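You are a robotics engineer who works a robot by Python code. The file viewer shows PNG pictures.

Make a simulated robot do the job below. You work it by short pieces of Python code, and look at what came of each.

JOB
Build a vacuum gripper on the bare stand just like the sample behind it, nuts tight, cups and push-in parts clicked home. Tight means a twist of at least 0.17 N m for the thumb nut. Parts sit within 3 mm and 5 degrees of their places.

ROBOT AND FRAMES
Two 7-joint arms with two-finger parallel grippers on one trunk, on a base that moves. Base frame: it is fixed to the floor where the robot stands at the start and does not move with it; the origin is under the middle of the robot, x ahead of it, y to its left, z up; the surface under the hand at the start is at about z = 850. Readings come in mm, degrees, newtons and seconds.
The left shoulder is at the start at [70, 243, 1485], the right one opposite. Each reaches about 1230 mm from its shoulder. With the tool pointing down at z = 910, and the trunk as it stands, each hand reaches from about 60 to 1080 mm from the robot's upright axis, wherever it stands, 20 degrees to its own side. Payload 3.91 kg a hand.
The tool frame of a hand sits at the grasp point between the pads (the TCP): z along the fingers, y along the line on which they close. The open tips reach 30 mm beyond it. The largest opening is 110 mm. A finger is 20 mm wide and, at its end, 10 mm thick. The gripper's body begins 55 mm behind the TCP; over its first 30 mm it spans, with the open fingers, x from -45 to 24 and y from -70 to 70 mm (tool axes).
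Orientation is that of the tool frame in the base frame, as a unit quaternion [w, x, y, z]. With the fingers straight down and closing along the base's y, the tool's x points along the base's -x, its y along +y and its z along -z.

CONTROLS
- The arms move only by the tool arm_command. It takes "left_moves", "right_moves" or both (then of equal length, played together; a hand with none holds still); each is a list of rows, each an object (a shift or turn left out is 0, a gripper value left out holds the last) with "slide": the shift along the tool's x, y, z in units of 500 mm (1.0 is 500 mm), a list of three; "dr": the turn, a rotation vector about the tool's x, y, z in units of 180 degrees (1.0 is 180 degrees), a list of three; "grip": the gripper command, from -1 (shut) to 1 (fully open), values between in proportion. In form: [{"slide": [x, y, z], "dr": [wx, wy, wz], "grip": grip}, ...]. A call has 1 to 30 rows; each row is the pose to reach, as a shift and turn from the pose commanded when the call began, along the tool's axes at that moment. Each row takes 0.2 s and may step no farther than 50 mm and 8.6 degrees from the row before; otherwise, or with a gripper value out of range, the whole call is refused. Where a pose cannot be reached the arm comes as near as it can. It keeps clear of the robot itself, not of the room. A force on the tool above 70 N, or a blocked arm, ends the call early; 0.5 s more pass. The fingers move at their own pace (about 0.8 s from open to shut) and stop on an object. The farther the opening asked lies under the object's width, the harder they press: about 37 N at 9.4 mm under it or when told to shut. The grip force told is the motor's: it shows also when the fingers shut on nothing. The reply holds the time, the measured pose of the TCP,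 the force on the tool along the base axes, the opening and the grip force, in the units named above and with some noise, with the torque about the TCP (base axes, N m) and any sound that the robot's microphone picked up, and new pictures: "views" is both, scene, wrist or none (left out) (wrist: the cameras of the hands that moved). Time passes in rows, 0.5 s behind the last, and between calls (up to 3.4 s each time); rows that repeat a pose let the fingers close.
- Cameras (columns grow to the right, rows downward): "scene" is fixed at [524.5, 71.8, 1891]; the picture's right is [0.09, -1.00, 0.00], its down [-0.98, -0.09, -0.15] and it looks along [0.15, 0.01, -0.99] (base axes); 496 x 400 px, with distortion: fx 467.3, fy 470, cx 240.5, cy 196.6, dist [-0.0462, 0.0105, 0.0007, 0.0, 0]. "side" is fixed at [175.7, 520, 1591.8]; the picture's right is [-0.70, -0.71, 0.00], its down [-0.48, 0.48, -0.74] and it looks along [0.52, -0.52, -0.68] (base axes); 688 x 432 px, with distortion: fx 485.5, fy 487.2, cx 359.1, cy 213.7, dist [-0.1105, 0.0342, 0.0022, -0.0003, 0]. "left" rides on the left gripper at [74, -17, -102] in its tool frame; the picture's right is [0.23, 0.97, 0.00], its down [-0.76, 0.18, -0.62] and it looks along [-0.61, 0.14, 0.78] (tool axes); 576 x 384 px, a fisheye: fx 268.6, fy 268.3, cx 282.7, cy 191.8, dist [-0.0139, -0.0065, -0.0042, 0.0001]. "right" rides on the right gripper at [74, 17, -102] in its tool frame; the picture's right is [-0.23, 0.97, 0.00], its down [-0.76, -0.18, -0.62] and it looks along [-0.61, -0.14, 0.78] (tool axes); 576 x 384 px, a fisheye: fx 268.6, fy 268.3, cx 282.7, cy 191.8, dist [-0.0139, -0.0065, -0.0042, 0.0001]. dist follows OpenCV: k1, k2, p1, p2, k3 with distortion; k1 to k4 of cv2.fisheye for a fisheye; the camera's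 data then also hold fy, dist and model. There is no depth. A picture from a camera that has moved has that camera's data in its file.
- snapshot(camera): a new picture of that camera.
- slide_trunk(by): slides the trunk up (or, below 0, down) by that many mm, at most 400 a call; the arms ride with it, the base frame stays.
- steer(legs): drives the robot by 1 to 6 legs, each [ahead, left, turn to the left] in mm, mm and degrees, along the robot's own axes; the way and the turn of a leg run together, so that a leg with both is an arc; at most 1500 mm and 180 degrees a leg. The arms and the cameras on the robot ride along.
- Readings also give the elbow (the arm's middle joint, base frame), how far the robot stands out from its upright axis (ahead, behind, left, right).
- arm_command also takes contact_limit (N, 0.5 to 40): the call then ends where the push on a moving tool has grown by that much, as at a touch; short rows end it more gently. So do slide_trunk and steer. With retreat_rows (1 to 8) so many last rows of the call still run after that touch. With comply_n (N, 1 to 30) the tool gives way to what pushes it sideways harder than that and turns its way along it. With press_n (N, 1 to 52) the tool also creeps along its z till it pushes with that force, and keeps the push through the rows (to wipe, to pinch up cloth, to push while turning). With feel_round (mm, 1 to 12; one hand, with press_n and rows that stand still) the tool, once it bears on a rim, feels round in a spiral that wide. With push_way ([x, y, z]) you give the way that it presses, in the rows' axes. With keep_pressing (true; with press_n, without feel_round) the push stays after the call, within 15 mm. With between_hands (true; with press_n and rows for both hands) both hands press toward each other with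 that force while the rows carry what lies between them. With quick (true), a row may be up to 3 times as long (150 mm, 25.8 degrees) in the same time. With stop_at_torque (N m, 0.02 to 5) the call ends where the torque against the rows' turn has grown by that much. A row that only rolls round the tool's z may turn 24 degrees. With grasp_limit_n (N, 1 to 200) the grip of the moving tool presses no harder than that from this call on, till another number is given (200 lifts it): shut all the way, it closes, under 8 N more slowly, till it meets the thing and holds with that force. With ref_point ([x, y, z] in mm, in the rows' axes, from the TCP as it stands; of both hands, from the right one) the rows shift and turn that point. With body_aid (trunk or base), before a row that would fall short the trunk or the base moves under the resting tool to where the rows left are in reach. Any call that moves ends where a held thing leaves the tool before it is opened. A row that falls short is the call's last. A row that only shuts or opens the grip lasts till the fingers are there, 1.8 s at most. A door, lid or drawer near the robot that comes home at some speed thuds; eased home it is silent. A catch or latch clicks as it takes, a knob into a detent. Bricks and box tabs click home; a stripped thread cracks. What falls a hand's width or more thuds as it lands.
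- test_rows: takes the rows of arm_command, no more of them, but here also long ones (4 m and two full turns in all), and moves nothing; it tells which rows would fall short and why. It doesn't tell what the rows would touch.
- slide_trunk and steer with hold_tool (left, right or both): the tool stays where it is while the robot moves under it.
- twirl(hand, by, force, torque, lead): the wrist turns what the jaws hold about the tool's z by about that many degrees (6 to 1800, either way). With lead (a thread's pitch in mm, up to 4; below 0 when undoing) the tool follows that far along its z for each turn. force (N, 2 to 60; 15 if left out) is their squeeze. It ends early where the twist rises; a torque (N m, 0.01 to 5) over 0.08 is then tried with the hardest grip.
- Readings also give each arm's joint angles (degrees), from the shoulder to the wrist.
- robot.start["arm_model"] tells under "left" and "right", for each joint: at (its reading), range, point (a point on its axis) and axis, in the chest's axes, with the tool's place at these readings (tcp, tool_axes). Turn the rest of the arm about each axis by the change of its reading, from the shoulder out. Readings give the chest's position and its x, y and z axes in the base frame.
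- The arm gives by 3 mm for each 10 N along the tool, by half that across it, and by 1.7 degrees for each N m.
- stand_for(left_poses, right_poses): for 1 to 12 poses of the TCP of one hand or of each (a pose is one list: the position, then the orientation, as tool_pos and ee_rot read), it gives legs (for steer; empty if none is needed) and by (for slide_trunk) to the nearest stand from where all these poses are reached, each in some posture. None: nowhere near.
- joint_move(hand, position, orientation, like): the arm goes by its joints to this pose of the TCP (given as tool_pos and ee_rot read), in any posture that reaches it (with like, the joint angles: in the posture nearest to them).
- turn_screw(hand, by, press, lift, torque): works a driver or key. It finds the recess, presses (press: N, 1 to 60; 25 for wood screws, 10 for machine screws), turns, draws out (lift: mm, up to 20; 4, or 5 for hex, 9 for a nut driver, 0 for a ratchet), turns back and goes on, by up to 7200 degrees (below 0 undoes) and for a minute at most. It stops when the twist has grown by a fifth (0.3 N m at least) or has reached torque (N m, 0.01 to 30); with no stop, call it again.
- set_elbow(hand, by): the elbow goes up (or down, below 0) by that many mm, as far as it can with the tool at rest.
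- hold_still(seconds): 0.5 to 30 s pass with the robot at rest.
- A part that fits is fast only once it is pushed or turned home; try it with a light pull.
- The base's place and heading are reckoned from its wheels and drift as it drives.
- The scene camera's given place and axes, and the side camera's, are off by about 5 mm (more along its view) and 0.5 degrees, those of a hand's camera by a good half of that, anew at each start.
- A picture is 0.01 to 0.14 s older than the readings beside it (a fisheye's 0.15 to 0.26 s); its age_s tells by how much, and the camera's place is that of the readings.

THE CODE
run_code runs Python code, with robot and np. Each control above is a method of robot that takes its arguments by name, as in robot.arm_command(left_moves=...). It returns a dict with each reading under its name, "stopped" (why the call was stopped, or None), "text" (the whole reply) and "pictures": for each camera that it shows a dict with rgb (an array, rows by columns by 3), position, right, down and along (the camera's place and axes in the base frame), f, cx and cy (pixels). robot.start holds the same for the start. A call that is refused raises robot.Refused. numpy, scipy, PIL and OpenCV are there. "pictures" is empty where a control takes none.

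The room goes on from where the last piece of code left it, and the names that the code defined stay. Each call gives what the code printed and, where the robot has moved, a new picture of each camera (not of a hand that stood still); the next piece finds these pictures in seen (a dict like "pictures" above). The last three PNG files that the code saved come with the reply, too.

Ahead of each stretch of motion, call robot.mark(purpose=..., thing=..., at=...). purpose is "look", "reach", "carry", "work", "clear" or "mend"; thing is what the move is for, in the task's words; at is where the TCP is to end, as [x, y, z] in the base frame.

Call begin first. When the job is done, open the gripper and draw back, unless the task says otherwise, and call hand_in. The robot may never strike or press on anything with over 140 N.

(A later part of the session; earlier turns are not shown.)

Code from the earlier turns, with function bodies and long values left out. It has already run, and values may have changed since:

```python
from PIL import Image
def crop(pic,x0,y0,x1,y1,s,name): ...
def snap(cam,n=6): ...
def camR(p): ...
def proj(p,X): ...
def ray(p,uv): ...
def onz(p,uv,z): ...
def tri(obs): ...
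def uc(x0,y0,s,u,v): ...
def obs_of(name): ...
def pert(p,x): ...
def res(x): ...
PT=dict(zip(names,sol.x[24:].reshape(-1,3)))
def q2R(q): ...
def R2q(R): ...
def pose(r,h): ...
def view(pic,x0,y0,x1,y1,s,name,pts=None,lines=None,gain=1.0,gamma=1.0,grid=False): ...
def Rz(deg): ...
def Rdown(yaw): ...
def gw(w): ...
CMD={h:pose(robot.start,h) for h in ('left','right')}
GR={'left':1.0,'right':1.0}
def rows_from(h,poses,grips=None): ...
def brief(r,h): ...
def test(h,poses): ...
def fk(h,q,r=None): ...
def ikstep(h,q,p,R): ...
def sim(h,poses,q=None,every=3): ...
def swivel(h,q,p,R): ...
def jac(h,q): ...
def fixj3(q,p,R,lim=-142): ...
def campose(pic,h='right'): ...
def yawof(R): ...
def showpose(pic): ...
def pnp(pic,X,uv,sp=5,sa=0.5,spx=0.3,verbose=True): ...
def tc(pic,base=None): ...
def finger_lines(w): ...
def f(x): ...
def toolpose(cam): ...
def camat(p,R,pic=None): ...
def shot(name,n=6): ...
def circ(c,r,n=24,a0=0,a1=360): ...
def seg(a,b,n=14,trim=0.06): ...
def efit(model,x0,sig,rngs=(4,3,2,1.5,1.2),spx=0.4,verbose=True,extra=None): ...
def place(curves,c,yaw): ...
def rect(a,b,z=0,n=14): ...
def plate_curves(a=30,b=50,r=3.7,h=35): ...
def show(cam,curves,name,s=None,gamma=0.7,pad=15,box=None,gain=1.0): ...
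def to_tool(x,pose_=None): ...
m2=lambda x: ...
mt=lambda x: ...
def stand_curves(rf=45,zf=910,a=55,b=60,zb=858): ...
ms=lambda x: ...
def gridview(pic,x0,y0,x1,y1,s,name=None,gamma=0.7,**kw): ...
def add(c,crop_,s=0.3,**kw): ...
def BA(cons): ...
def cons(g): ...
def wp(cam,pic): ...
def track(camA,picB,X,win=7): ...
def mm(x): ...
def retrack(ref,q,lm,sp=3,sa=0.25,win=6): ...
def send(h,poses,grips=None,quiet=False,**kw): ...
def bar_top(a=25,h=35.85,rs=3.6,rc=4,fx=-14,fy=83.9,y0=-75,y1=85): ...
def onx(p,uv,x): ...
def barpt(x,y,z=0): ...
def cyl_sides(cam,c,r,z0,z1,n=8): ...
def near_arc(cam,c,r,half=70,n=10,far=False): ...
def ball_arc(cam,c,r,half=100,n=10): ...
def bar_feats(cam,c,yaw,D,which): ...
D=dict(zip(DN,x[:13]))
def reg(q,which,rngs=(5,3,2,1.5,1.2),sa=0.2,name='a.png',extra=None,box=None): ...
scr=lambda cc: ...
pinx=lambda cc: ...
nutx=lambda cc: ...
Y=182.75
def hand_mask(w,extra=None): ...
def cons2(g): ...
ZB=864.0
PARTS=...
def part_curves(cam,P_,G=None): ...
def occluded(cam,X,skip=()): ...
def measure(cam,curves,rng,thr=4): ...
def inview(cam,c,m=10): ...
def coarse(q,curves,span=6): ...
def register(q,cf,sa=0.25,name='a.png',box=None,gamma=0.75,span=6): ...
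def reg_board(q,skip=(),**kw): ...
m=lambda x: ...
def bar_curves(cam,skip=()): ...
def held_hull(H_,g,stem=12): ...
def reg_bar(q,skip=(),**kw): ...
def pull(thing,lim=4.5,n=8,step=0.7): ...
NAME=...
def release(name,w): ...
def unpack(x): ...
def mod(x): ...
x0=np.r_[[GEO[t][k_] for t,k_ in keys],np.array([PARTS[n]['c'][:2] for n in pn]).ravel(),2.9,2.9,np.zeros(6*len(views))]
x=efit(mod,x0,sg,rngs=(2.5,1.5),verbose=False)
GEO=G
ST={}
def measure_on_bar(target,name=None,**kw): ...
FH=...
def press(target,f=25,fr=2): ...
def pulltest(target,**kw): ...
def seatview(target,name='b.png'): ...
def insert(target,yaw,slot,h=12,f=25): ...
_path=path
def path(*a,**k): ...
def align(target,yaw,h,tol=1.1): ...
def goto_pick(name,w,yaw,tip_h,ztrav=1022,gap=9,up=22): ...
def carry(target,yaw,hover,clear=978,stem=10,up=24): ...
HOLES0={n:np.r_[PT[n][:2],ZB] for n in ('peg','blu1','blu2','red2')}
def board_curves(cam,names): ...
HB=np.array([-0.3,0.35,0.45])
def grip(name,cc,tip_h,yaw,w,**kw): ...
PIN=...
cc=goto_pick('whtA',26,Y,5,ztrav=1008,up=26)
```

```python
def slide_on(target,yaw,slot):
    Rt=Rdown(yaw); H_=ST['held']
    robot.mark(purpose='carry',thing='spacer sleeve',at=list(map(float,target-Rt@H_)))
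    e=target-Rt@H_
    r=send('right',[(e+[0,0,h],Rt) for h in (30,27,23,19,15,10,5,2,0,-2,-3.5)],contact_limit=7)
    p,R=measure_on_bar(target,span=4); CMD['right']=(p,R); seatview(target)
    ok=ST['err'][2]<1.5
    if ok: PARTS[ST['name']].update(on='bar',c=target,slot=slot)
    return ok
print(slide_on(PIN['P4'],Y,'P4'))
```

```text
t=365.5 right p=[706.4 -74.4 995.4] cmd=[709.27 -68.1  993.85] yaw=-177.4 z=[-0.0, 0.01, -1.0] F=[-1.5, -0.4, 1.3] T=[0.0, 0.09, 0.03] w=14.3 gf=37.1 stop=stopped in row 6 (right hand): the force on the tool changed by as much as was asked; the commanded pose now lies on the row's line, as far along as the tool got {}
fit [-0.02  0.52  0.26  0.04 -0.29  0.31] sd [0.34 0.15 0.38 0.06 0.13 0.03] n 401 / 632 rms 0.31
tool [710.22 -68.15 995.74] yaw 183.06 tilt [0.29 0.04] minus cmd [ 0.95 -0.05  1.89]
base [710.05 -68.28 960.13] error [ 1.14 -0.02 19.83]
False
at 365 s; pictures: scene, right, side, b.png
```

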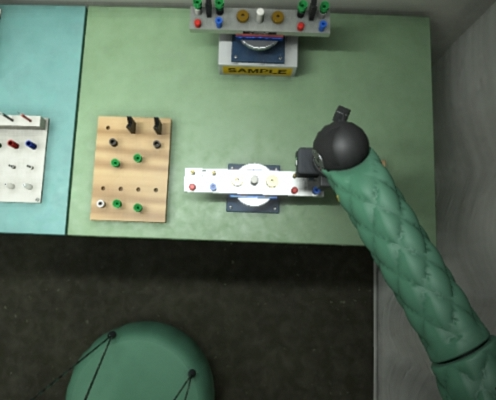

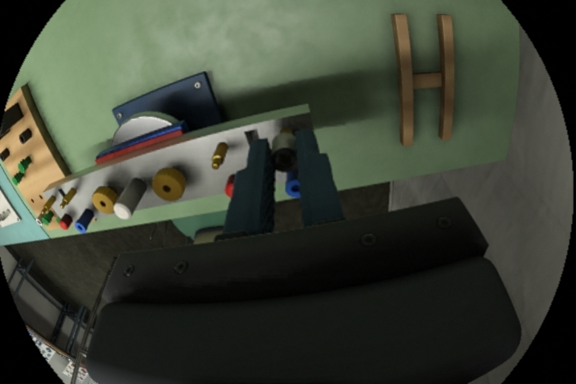

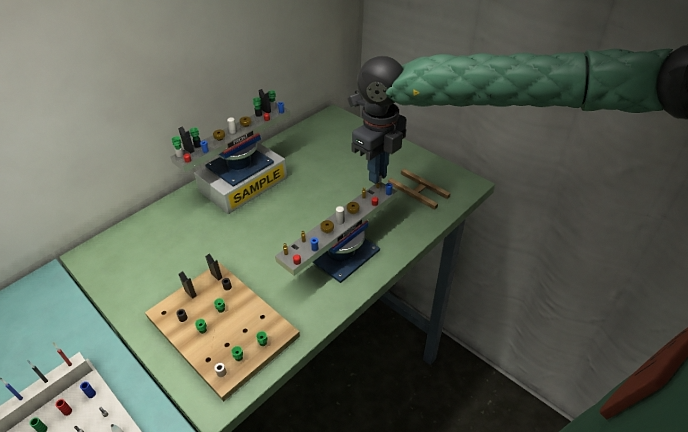

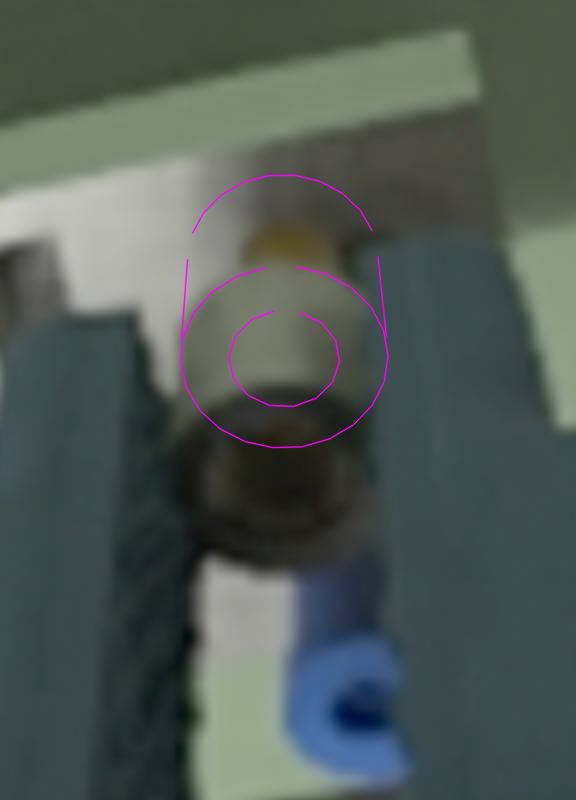

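```python
target=PIN['P4']
robot.mark(purpose='carry',thing='spacer sleeve',at=list(map(float,target-Rdown(Y)@ST['held'])))
p,R=CMD['right']; tg=p+[-1.2,0,0]
r=send('right',[(tg,R)]*6,press_n=5)
p,R=measure_on_bar(target,span=4); CMD['right']=(p,R); seatview(target)
```

```text
t=367.0 right p=[705.5 -75.1 986.4] cmd=[709.02 -68.15 984.8 ] yaw=-177.4 z=[0.002, 0.012, -1.0] F=[-0.6, 0.0, -0.2] T=[-0.02, 0.0, 0.02] w=14.3 gf=36.9 stop=None {}
fit [ 1.55 -2.9   2.78  0.02 -0.13 -0.01] sd [0.31 0.14 0.37 0.06 0.12 0.03] n 412 / 632 rms 0.32
tool [709.81 -68.26 989.42] yaw 183.04 tilt [0.42 0.06] minus cmd [ 0.79 -0.1   4.62]
base [709.72 -68.37 953.82] error [ 0.8  -0.12 13.52]
at 367 s; pictures: scene, right, side, b.png
```

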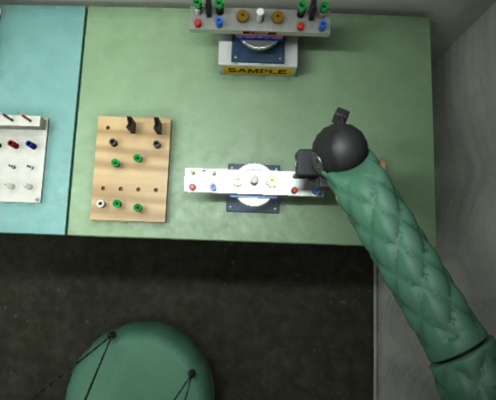

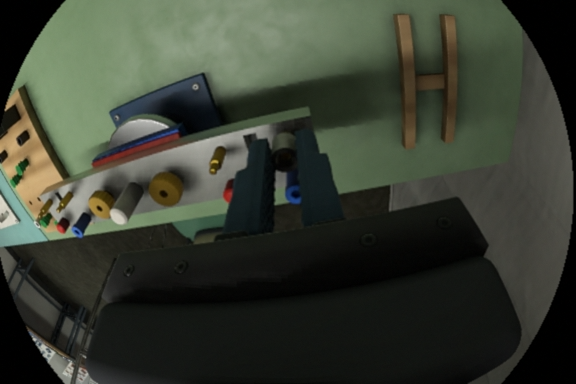

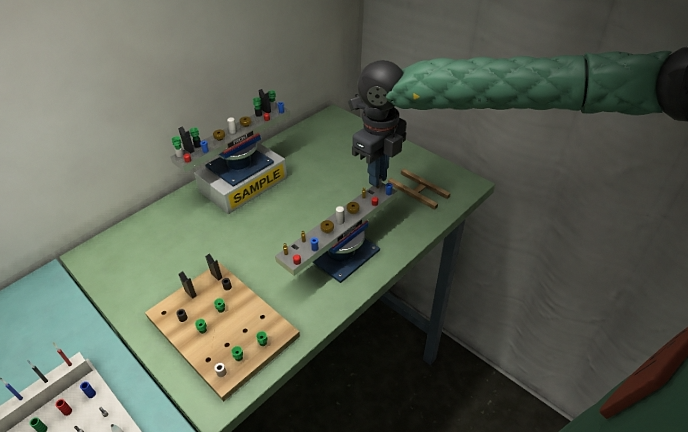

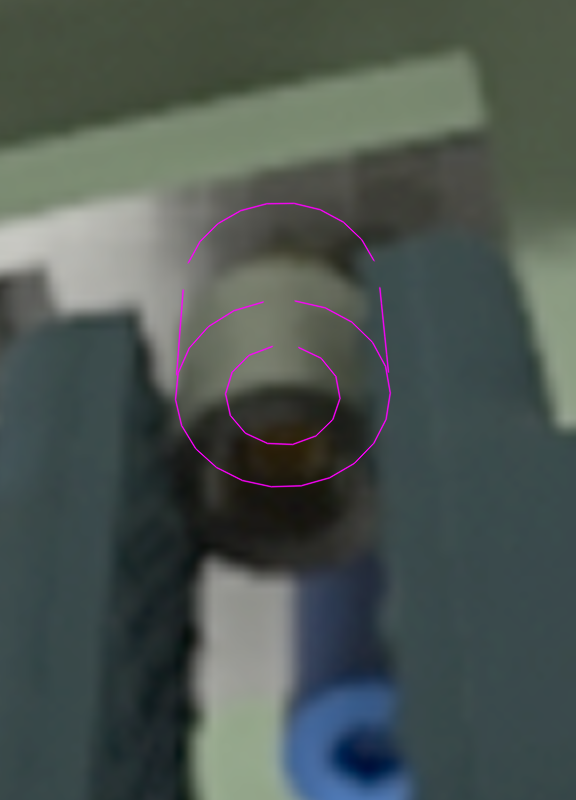

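```python
p,R=CMD['right']; p=np.r_[p[:2],985.5]; CMD['right']=(p,R)
r=send('right',[(p-[0,0,d],R) for d in (4,7.5,10,12,14,16)],contact_limit=6)
p,R=measure_on_bar(target,span=4); CMD['right']=(p,R); seatview(target)
```

```text
t=368.6 right p=[706.8 -73.8 977.2] cmd=[709.81 -68.26 975.63] yaw=-177.4 z=[-0.0, 0.01, -1.0] F=[-1.0, -1.0, 1.3] T=[-0.03, 0.06, 0.04] w=14.3 gf=36.8 stop=stopped in row 5 (right hand): the force on the tool changed by as much as was asked; the commanded pose now lies on the row's line, as far along as the tool got {}
fit [ 1.07 -0.71 -0.15  0.11  0.15 -0.07] sd [0.27 0.12 0.33 0.05 0.11 0.03] n 397 / 632 rms 0.32
tool [709.61 -68.18 977.7 ] yaw 182.98 tilt [0.27 0.16] minus cmd [-0.2   0.07  2.07]
base [709.43 -68.23 942.1 ] error [0.51 0.02 1.8 ]
at 369 s; pictures: scene, right, side, b.png
```

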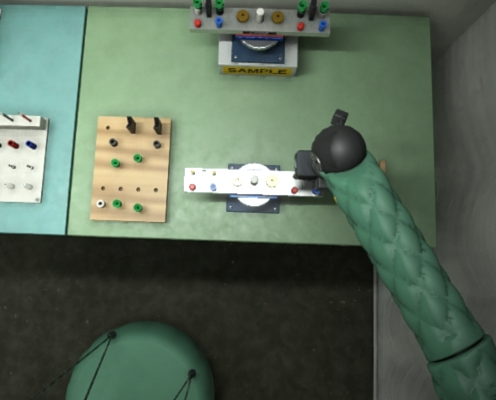

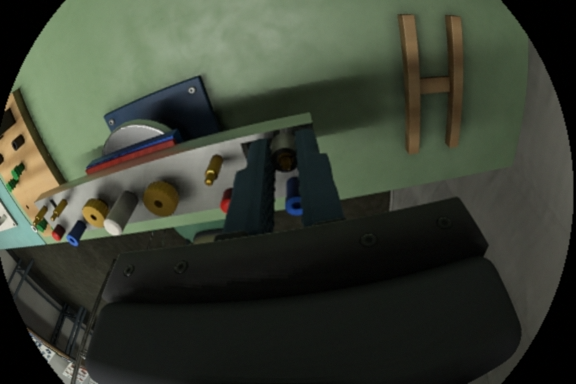

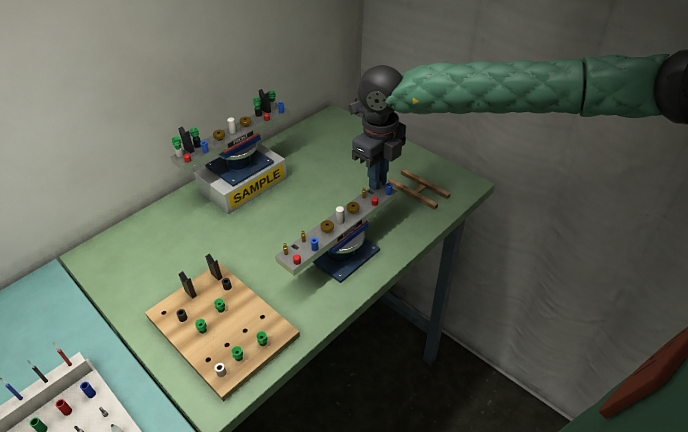

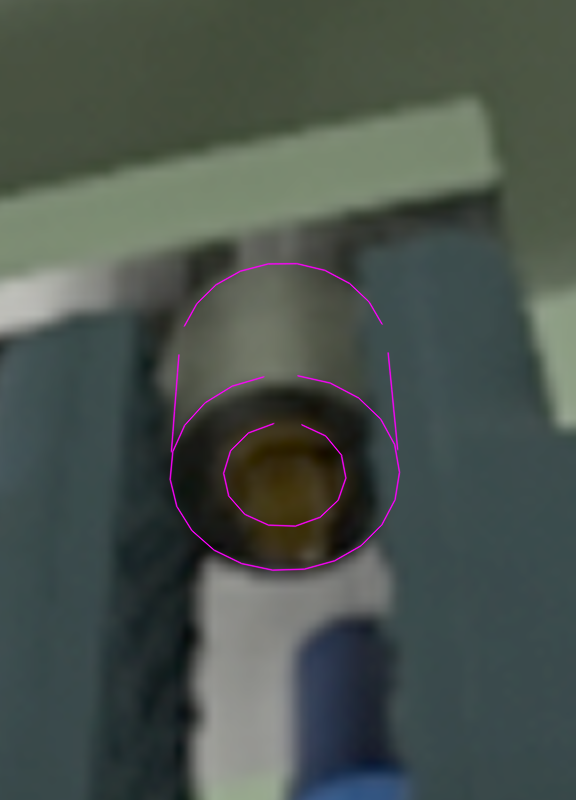

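```python
PARTS['whtA'].update(on='bar',c=target,slot='P4')
def slide_on(target,yaw,slot):
    Rt=Rdown(yaw); H_=ST['held']
    if np.hypot(*ST['err'][:2])>0.5: align(target,yaw,27.5,tol=1.6)
    robot.mark(purpose='carry',thing='spacer sleeve',at=list(map(float,target-Rt@H_)))
    p,R=CMD['right']; h0=ST['err'][2]; e=p-ST['err']*[0.8,0.8,1]
    r=send('right',[(e+[0,0,h],R) for h in (25,21.5,18,14,9,4.5,1.5,-0.5,-2.5,-4) if h<h0-1],contact_limit=8)
    p,R=measure_on_bar(target,span=4); CMD['right']=(p,R)
    if ST['err'][2]>10:
        r=send('right',[(p,R)]*2,press_n=8,feel_round=1.5)
        p,R=measure_on_bar(target,span=4); CMD['right']=(p,R)
    seatview(target)
    ok=ST['err'][2]<2.5
    if ok: PARTS[ST['name']].update(on='bar',c=target,slot=slot)
    return ok
def do_spacer(prev,name,slot,ztrav,clear,w=26,up_rel=28):
    release(prev,23)
    cc=goto_pick(name,w,Y,5,ztrav=ztrav,up=up_rel)
    r=grip(name,cc,5,Y,w)
    if 13.5<ST['w']<17:
        carry(PIN[slot],Y,33,clear=clear,stem=0,up=58)
        if np.hypot(*ST['err'][:2])<4.5: print('SEATED',slide_on(PIN[slot],Y,slot))
do_spacer('whtA','blkB','P3',1022,980)
```

```text
t=373.2 right p=[765.6 279.2 922.7] cmd=[766.81 284.5  920.33] yaw=-177.5 z=[-0.006, 0.002, -1.0] F=[0.6, -0.2, 0.3] T=[-0.01, 0.0, 0.01] w=26.6 gf=0.0 stop=None {}
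fit [ 0.45 -0.13 -2.24  0.13  0.34  0.11] sd [0.14 0.16 0.17 0.06 0.05 0.03] n 278 / 464 rms 0.23
tool [764.36 285.22 920.57] yaw 182.86 tilt [-0.34  0.13] minus cmd [-2.45  0.72  0.24]
t=374.9 right p=[767.6 275.8 900.7] cmd=[766.81 283.   899.  ] yaw=-177.9 z=[-0.008, 0.002, -1.0] F=[0.9, 0.2, -0.6] T=[0.03, 0.01, 0.0] w=14.6 gf=37.0 stop=None {}
fit [ 0.97 -0.89 -0.95  0.09  0.42 -0.4 ] sd [0.12 0.16 0.19 0.07 0.05 0.03] n 199 / 374 rms 0.25
tool [767.11 281.3  898.62] yaw 182.35 tilt [-0.42  0.09] minus cmd [ 0.3  -1.7  -0.38]
fit [766.91 281.33] sd [0.12 0.21] n 11 / 58 rms 0.20
held [-0.17  0.19 34.94] fit [ 0.05  0.04 34.62] as it stood [ 0.02 -1.64 34.62]
t=378.9 right p=[ 704.4  -31.8 1009.4] cmd=[ 706.16  -25.59 1008.24] yaw=-177.4 z=[0.006, -0.006, -1.0] F=[-0.6, 0.3, 0.0] T=[0.04, 0.0, 0.0] w=14.6 gf=37.5 stop=None {}
fit [-0.65  1.51  0.39 -0.37 -0.19  0.09] sd [0.34 0.21 0.26 0.05 0.12 0.03] n 468 / 658 rms 0.29
tool [ 708.84  -25.63 1008.3 ] yaw 182.84 tilt [ 0.19 -0.37] minus cmd [ 2.67 -0.04  0.06]
base [708.8  -26.05 973.36] error [ 1.99 -1.77 33.06]
t=379.6 right p=[ 704.3  -27.4 1005. ] cmd=[ 706.96  -24.09 1002.74] yaw=-177.4 z=[0.006, 0.004, -1.0] F=[0.5, -1.3, -0.1] T=[0.0, 0.01, -0.02] w=14.6 gf=37.4 stop=None {}
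fit [-0.51  0.12 -0.81 -0.03 -0.16  0.19] sd [0.34 0.21 0.26 0.05 0.12 0.03] n 460 / 658 rms 0.30
tool [ 707.45  -22.03 1003.71] yaw 182.94 tilt [ 0.16 -0.03] minus cmd [0.49 2.06 0.98]
base [707.39 -22.24 968.78] error [ 0.58  2.04 28.48]
t=380.2 right p=[ 702.1  -28.4 1003.9] cmd=[ 706.87  -24.07 1003.41] yaw=-177.4 z=[0.006, 0.004, -1.0] F=[0.8, 0.0, -0.9] T=[0.01, -0.02, 0.0] w=14.6 gf=37.3 stop=None {}
fit [-0.74 -0.6  -0.28  0.08 -0.17 -0.06] sd [0.34 0.2  0.26 0.05 0.12 0.03] n 466 / 658 rms 0.29
tool [ 706.46  -22.95 1002.93] yaw 182.88 tilt [0.33 0.05] minus cmd [-0.41  1.12 -0.48]
base [706.5  -23.11 967.99] error [-0.31  1.17 27.69]
t=382.8 right p=[703.7 -30.9 976.8] cmd=[706.7  -23.88 975.16] yaw=-177.4 z=[0.006, 0.006, -1.0] F=[0.6, 1.0, 1.6] T=[0.05, 0.01, -0.02] w=14.6 gf=36.9 stop=stopped in row 10 (right hand): the force on the tool changed by as much as was asked; the commanded pose now lies on the row's line, as far along as the tool got {}
fit [-0.19  0.2  -1.52  0.03  0.07  0.04] sd [0.25 0.16 0.23 0.04 0.11 0.03] n 434 / 658 rms 0.30
tool [706.87 -24.68 975.74] yaw 182.92 tilt [0.26 0.08] minus cmd [ 0.17 -0.79  0.58]
base [706.87 -24.82 940.8 ] error [ 0.07 -0.54  0.5 ]
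SEATED True
at 383 s; pictures: scene, right, side, c.png, a.png, b.png
```

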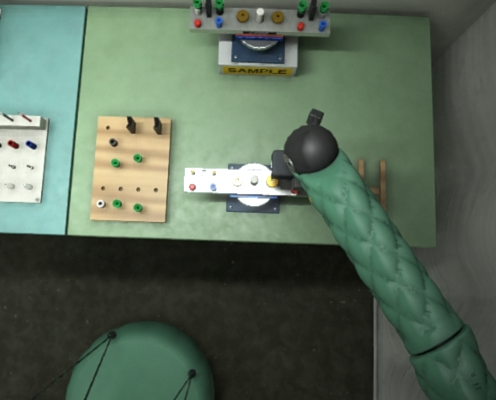

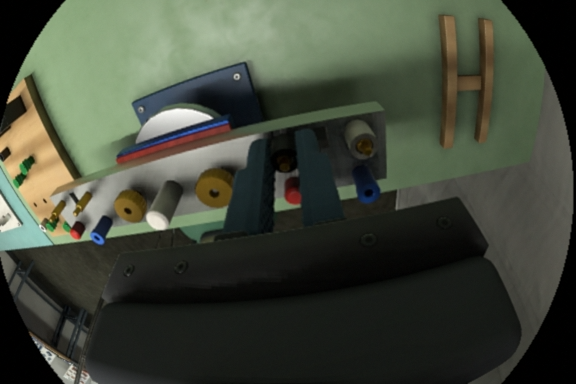

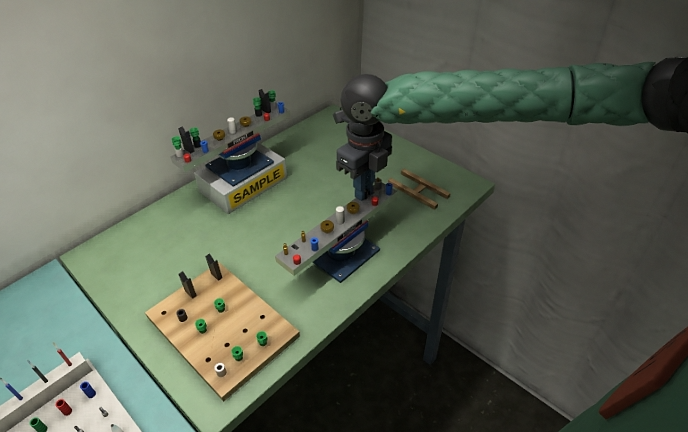

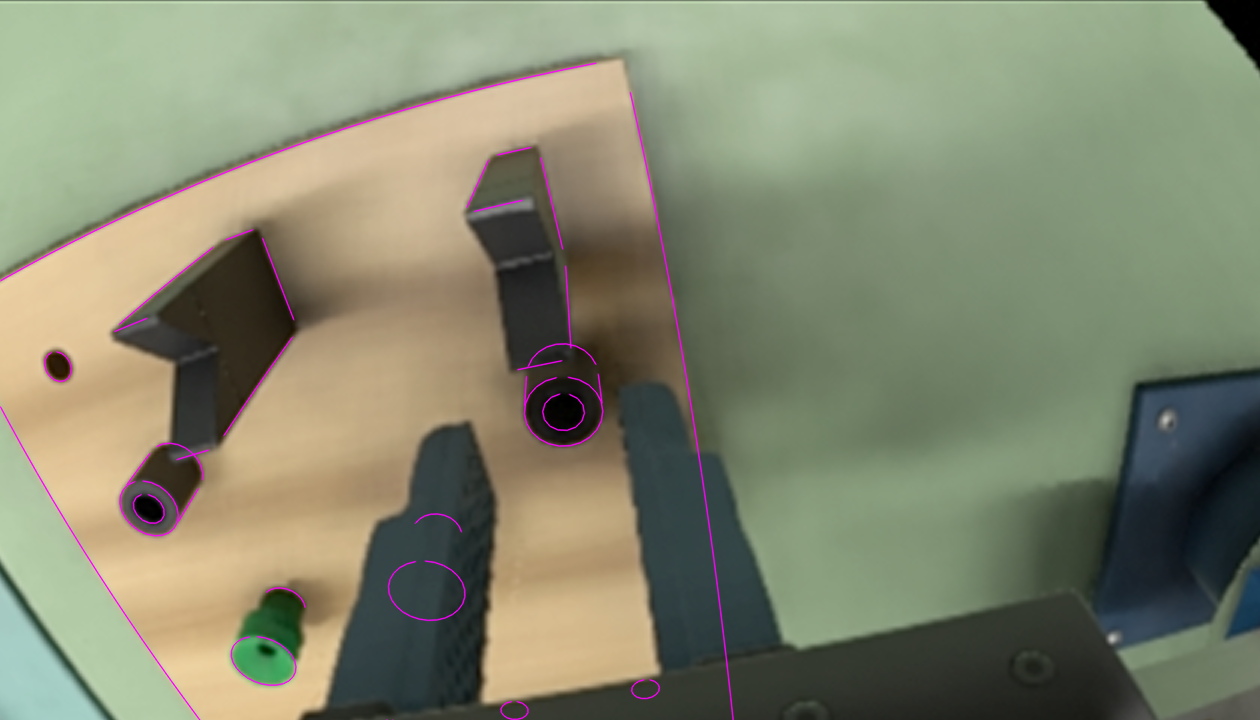

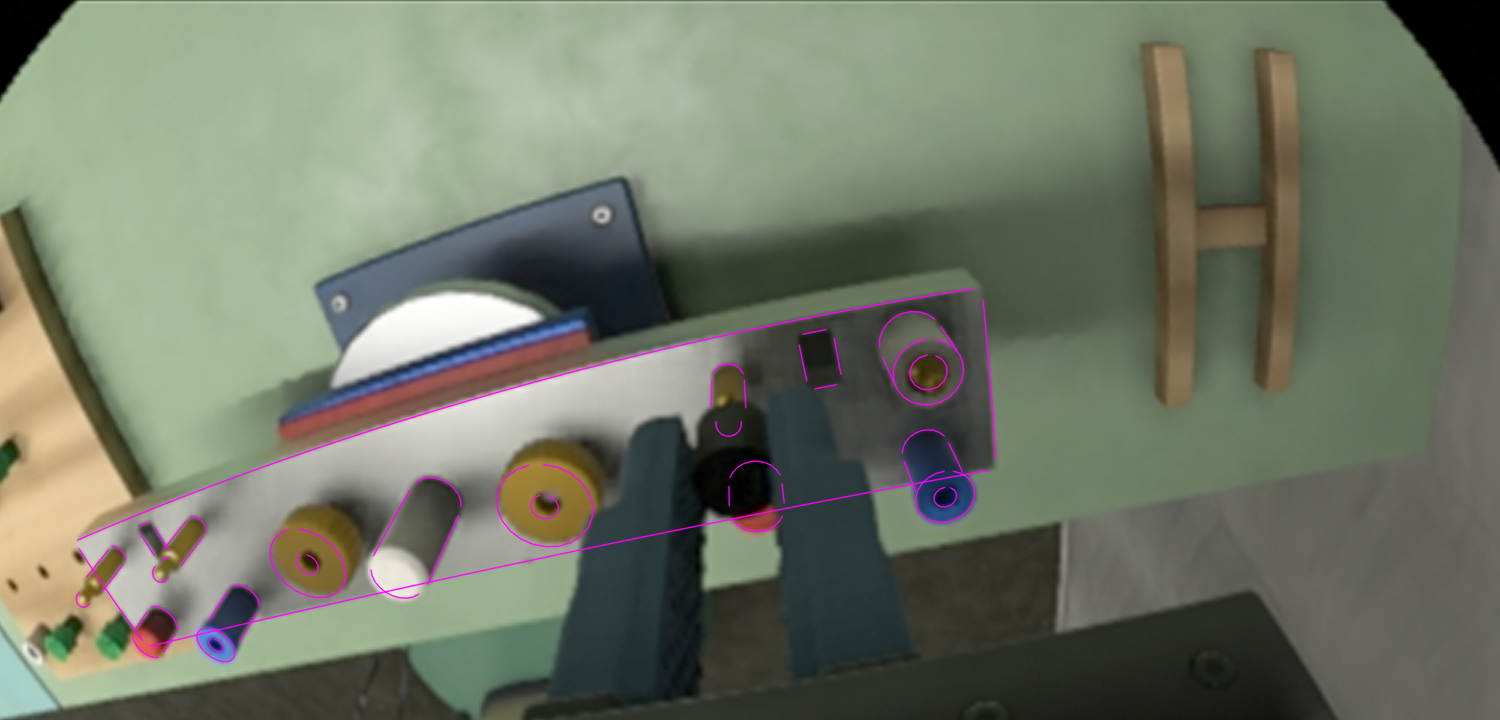

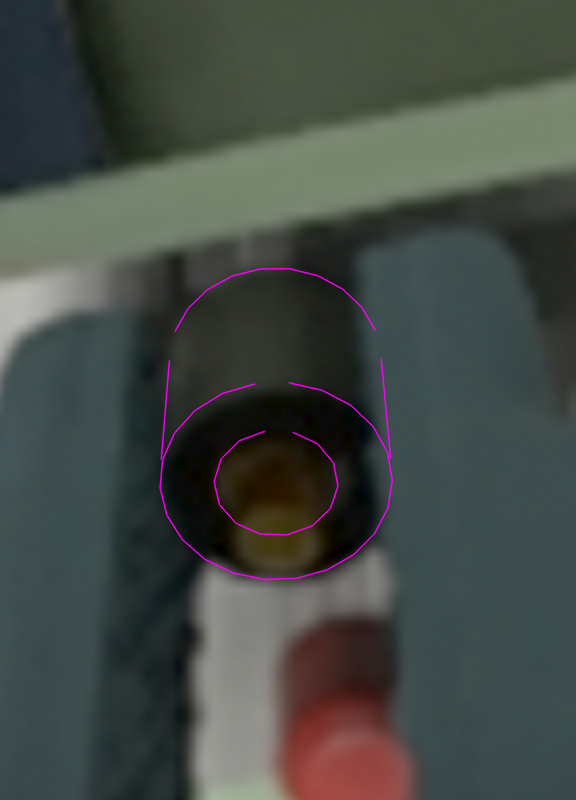

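```python
def align(target,yaw,h,tol=1.1,keep=True):
    p,R=CMD['right']; Rt=R if keep else Rdown(yaw); H_=ST['held']; nm=NAME[PARTS[ST['name']]['t']]
    robot.mark(purpose='carry',thing=nm,at=list(map(float,target-Rt@H_)))
    tg=target+[0,0,h]-Rt@H_
    r=send('right',[(tg+[0,0,0.3*(p[2]-tg[2])],Rt),(tg,Rt),(tg,Rt)])
    p,R=measure_on_bar(target,span=3); CMD['right']=(p,R)
    if np.hypot(*ST['err'][:2])>tol:
        tg=p-np.r_[ST['err'][:2],0.3]; r=send('right',[(tg,R)]*2)
        p,R=measure_on_bar(target,span=3); CMD['right']=(p,R)
    return r
do_spacer('blkB','blkA','P2',1022,972)
```

```text
t=387.3 right p=[761.3 377.5 922.6] cmd=[763.15 383.79 920.33] yaw=-177.5 z=[-0.0, 0.012, -1.0] F=[0.5, 0.5, -0.3] T=[0.0, -0.02, -0.04] w=25.8 gf=0.1 stop=None {}
fit [ 0.55 -0.31 -0.22  0.35  0.25  0.18] sd [0.14 0.19 0.12 0.06 0.06 0.03] n 250 / 478 rms 0.25
tool [760.95 382.39 920.52] yaw 182.93 tilt [-0.25  0.35] minus cmd [-2.2  -1.4   0.18]
t=388.9 right p=[764.4 376.6 901.8] cmd=[763.15 382.29 899.  ] yaw=-177.9 z=[-0.004, -0.004, -1.0] F=[0.1, 0.2, 0.3] T=[0.01, 0.01, -0.02] w=14.6 gf=36.6 stop=None {}
fit [ 0.47  0.29 -1.19 -0.27  0.29 -0.35] sd [0.12 0.16 0.11 0.06 0.05 0.03] n 173 / 348 rms 0.25
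tool [763.17 381.8  900.13] yaw 182.40 tilt [-0.29 -0.27] minus cmd [ 0.02 -0.49  1.13]
fit [763.2  381.67] sd [0.09 0.16] n 24 / 58 rms 0.23
held [ 0.    0.16 36.44] fit [ 0.22 -0.03 36.13] as it stood [ 0.19 -0.65 36.12]
t=392.4 right p=[ 696.   136.6 1011.8] cmd=[ 697.95  141.89 1009.74] yaw=-177.6 z=[0.002, 0.0, -1.0] F=[0.8, -0.1, -0.1] T=[-0.03, 0.02, -0.02] w=14.6 gf=37.0 stop=None {}
fit [ 0.48  0.36 -1.07 -0.17  0.17 -0.1 ] sd [0.32 0.19 0.2  0.04 0.11 0.02] n 477 / 684 rms 0.29
tool [ 699.66  142.07 1010.85] yaw 182.65 tilt [-0.17 -0.17] minus cmd [1.7  0.17 1.1 ]
base [699.56 141.8  974.4 ] error [ 0.8  -1.44 34.1 ]
t=393.1 right p=[ 696.3  138.9 1003.8] cmd=[ 698.86  143.5  1004.24] yaw=-177.6 z=[0.008, 0.006, -1.0] F=[-0.7, -0.2, -0.1] T=[-0.02, 0.0, 0.04] w=14.6 gf=36.9 stop=None {}
fit [ 0.44 -0.18  0.06  0.13 -0.01  0.02] sd [0.29 0.19 0.19 0.04 0.1  0.02] n 460 / 684 rms 0.29
tool [ 698.57  144.28 1004.31] yaw 182.67 tilt [-0.15 -0.05] minus cmd [-0.29  0.78  0.07]
base [698.48 144.09 967.87] error [-0.28  0.86 27.57]
t=395.5 right p=[696.  138.4 979.5] cmd=[698.79 143.59 977.93] yaw=-177.7 z=[0.004, 0.008, -1.0] F=[-0.6, 1.1, 1.4] T=[0.0, 0.04, 0.01] w=14.6 gf=36.5 stop=stopped in row 10 (right hand): the force on the tool changed by as much as was asked; the commanded pose now lies on the row's line, as far along as the tool got {}
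fit [ 0.47 -0.91  0.79  0.32 -0.   -0.01] sd [0.23 0.15 0.17 0.04 0.09 0.02] n 448 / 684 rms 0.31
tool [699.02 143.03 976.78] yaw 182.66 tilt [-0.15  0.27] minus cmd [ 0.23 -0.56 -1.14]
base [698.94 143.05 940.34] error [ 0.18 -0.19  0.04]
SEATED True
at 396 s; pictures: scene, right, side, c.png, a.png, b.png
```

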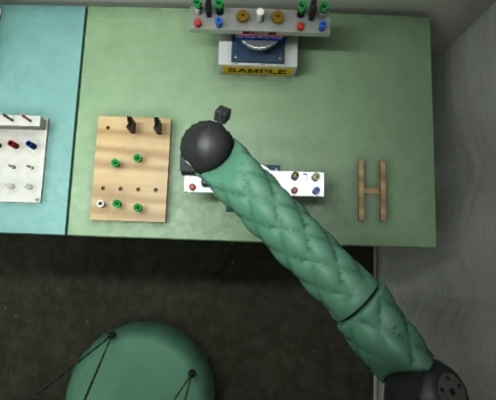

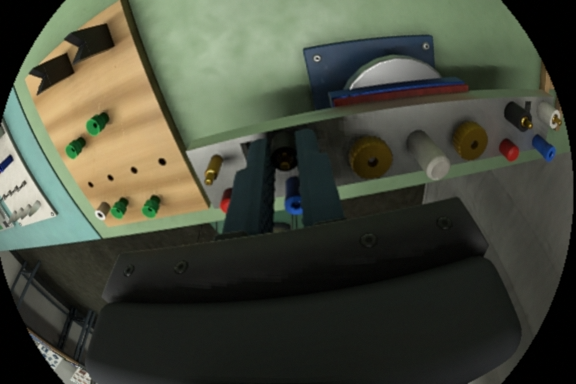

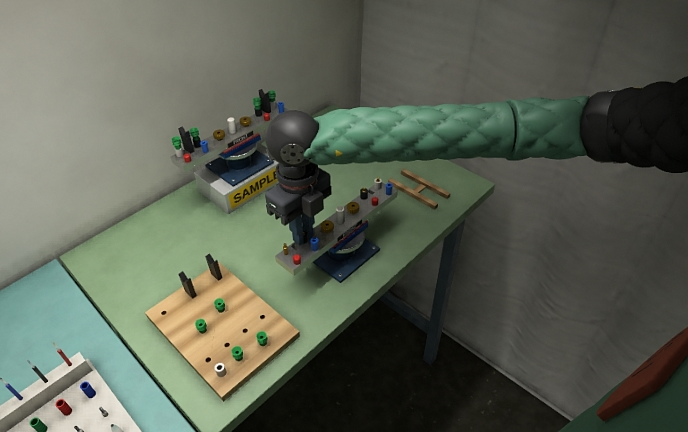

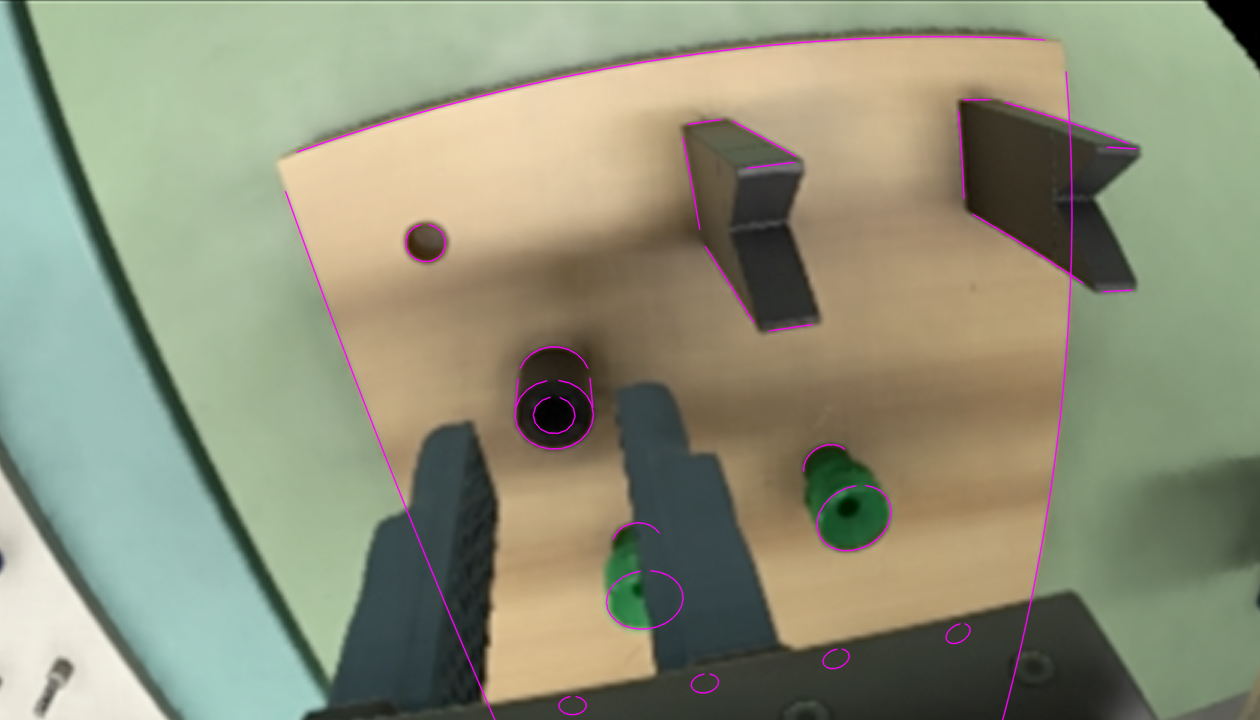

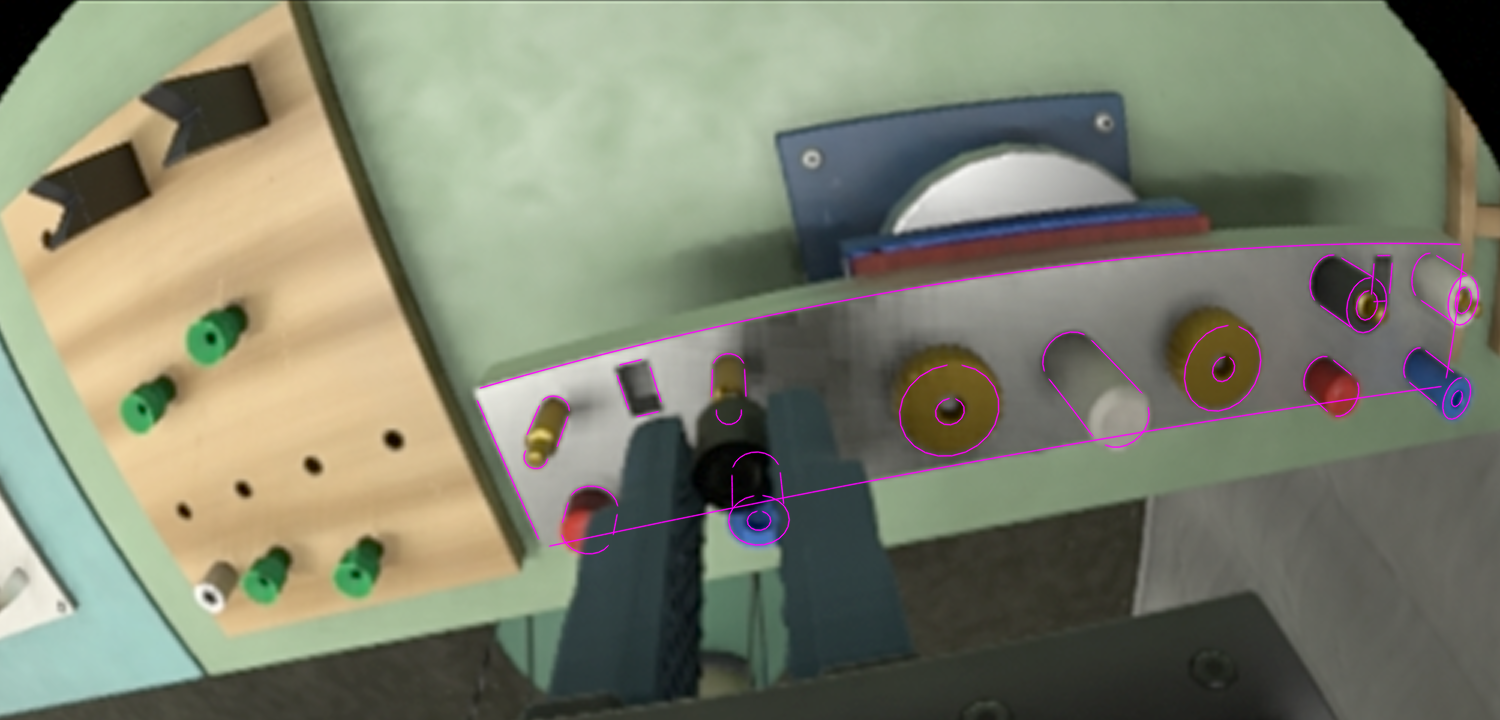

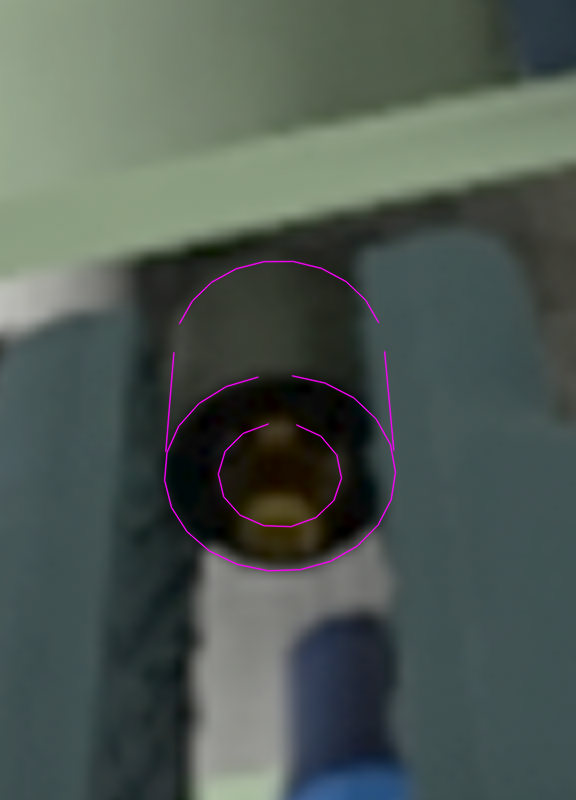

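```python
do_spacer('blkA','whtB','P1',1016,972,w=24)
```

```text
t=399.4 right p=[625.4 387.3 923.4] cmd=[622.8  393.66 920.33] yaw=-177.1 z=[0.008, 0.0, -1.0] F=[-0.4, 0.2, 0.2] T=[0.0, 0.05, 0.01] w=23.7 gf=0.1 stop=None {}
fit [-1.03  1.26  0.46 -0.19 -0.43  0.48] sd [0.31 0.34 0.2  0.1  0.1  0.07] n 201 / 298 rms 0.35
tool [623.95 391.68 920.19] yaw 183.24 tilt [ 0.43 -0.19] minus cmd [ 1.15 -1.98 -0.14]
t=400.8 right p=[621.  387.7 900.9] cmd=[622.8  392.16 899.  ] yaw=-177.7 z=[0.002, 0.006, -1.0] F=[-1.2, 0.7, 0.4] T=[-0.01, -0.02, 0.02] w=14.1 gf=36.9 stop=None {}
fit [-1.34  0.62 -0.87 -0.19 -0.24  0.4 ] sd [0.25 0.27 0.17 0.09 0.09 0.07] n 153 / 240 rms 0.37
tool [620.3  391.91 897.78] yaw 183.15 tilt [ 0.24 -0.19] minus cmd [-2.49 -0.24 -1.22]
fit [622.08 391.95] sd [0.09 0.13] n 29 / 58 rms 0.41
held [ 1.67  0.14 34.1 ] fit [ 1.64 -0.05 33.78] as it stood [ 2.37 -0.22 33.79]
t=404.1 right p=[ 691.1  179.4 1008. ] cmd=[ 694.17  185.77 1007.4 ] yaw=-178.2 z=[-0.0, 0.006, -1.0] F=[-0.2, 0.5, -0.1] T=[0.01, -0.03, -0.01] w=14.1 gf=36.9 stop=None {}
fit [ 1.06 -1.05 -0.34  0.14  0.15 -0.62] sd [0.35 0.15 0.25 0.05 0.12 0.02] n 494 / 710 rms 0.31
tool [ 692.85  185.8  1007.29] yaw 182.13 tilt [-0.15  0.14] minus cmd [-1.32  0.03 -0.11]
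base [694.43 185.8  973.19] error [-2.22 -1.41 32.89]
t=404.7 right p=[ 692.4  181.2 1002.6] cmd=[ 695.06  187.2  1001.9 ] yaw=-178.2 z=[-0.0, 0.006, -1.0] F=[0.1, 0.7, -0.5] T=[0.01, -0.03, -0.02] w=14.1 gf=37.1 stop=None {}
fit [ 0.86  0.36 -0.16 -0.06  0.22 -0.02] sd [0.31 0.14 0.25 0.04 0.11 0.03] n 488 / 710 rms 0.30
tool [ 695.53  186.73 1002.02] yaw 182.10 tilt [-0.37  0.08] minus cmd [ 0.46 -0.48  0.12]
base [696.98 186.69 967.91] error [ 0.33 -0.51 27.61]
t=407.2 right p=[694.4 182.6 976.7] cmd=[695.26 187.14 975.07] yaw=-178.2 z=[-0.002, 0.006, -1.0] F=[-0.2, -1.6, 0.7] T=[-0.04, 0.02, 0.01] w=14.1 gf=36.6 stop=stopped in row 10 (right hand): the force on the tool changed by as much as was asked; the commanded pose now lies on the row's line, as far along as the tool got {}
fit [-0.88 -0.93 -2.12 -0.06  0.04 -0.02] sd [0.25 0.13 0.24 0.04 0.11 0.03] n 364 / 710 rms 0.33
tool [695.57 187.39 974.98] yaw 182.08 tilt [-0.41  0.02] minus cmd [ 0.31  0.25 -0.08]
base [697.   187.32 940.87] error [0.36 0.11 0.57]
SEATED True
at 407 s; pictures: scene, right, side, c.png, a.png, b.png
```

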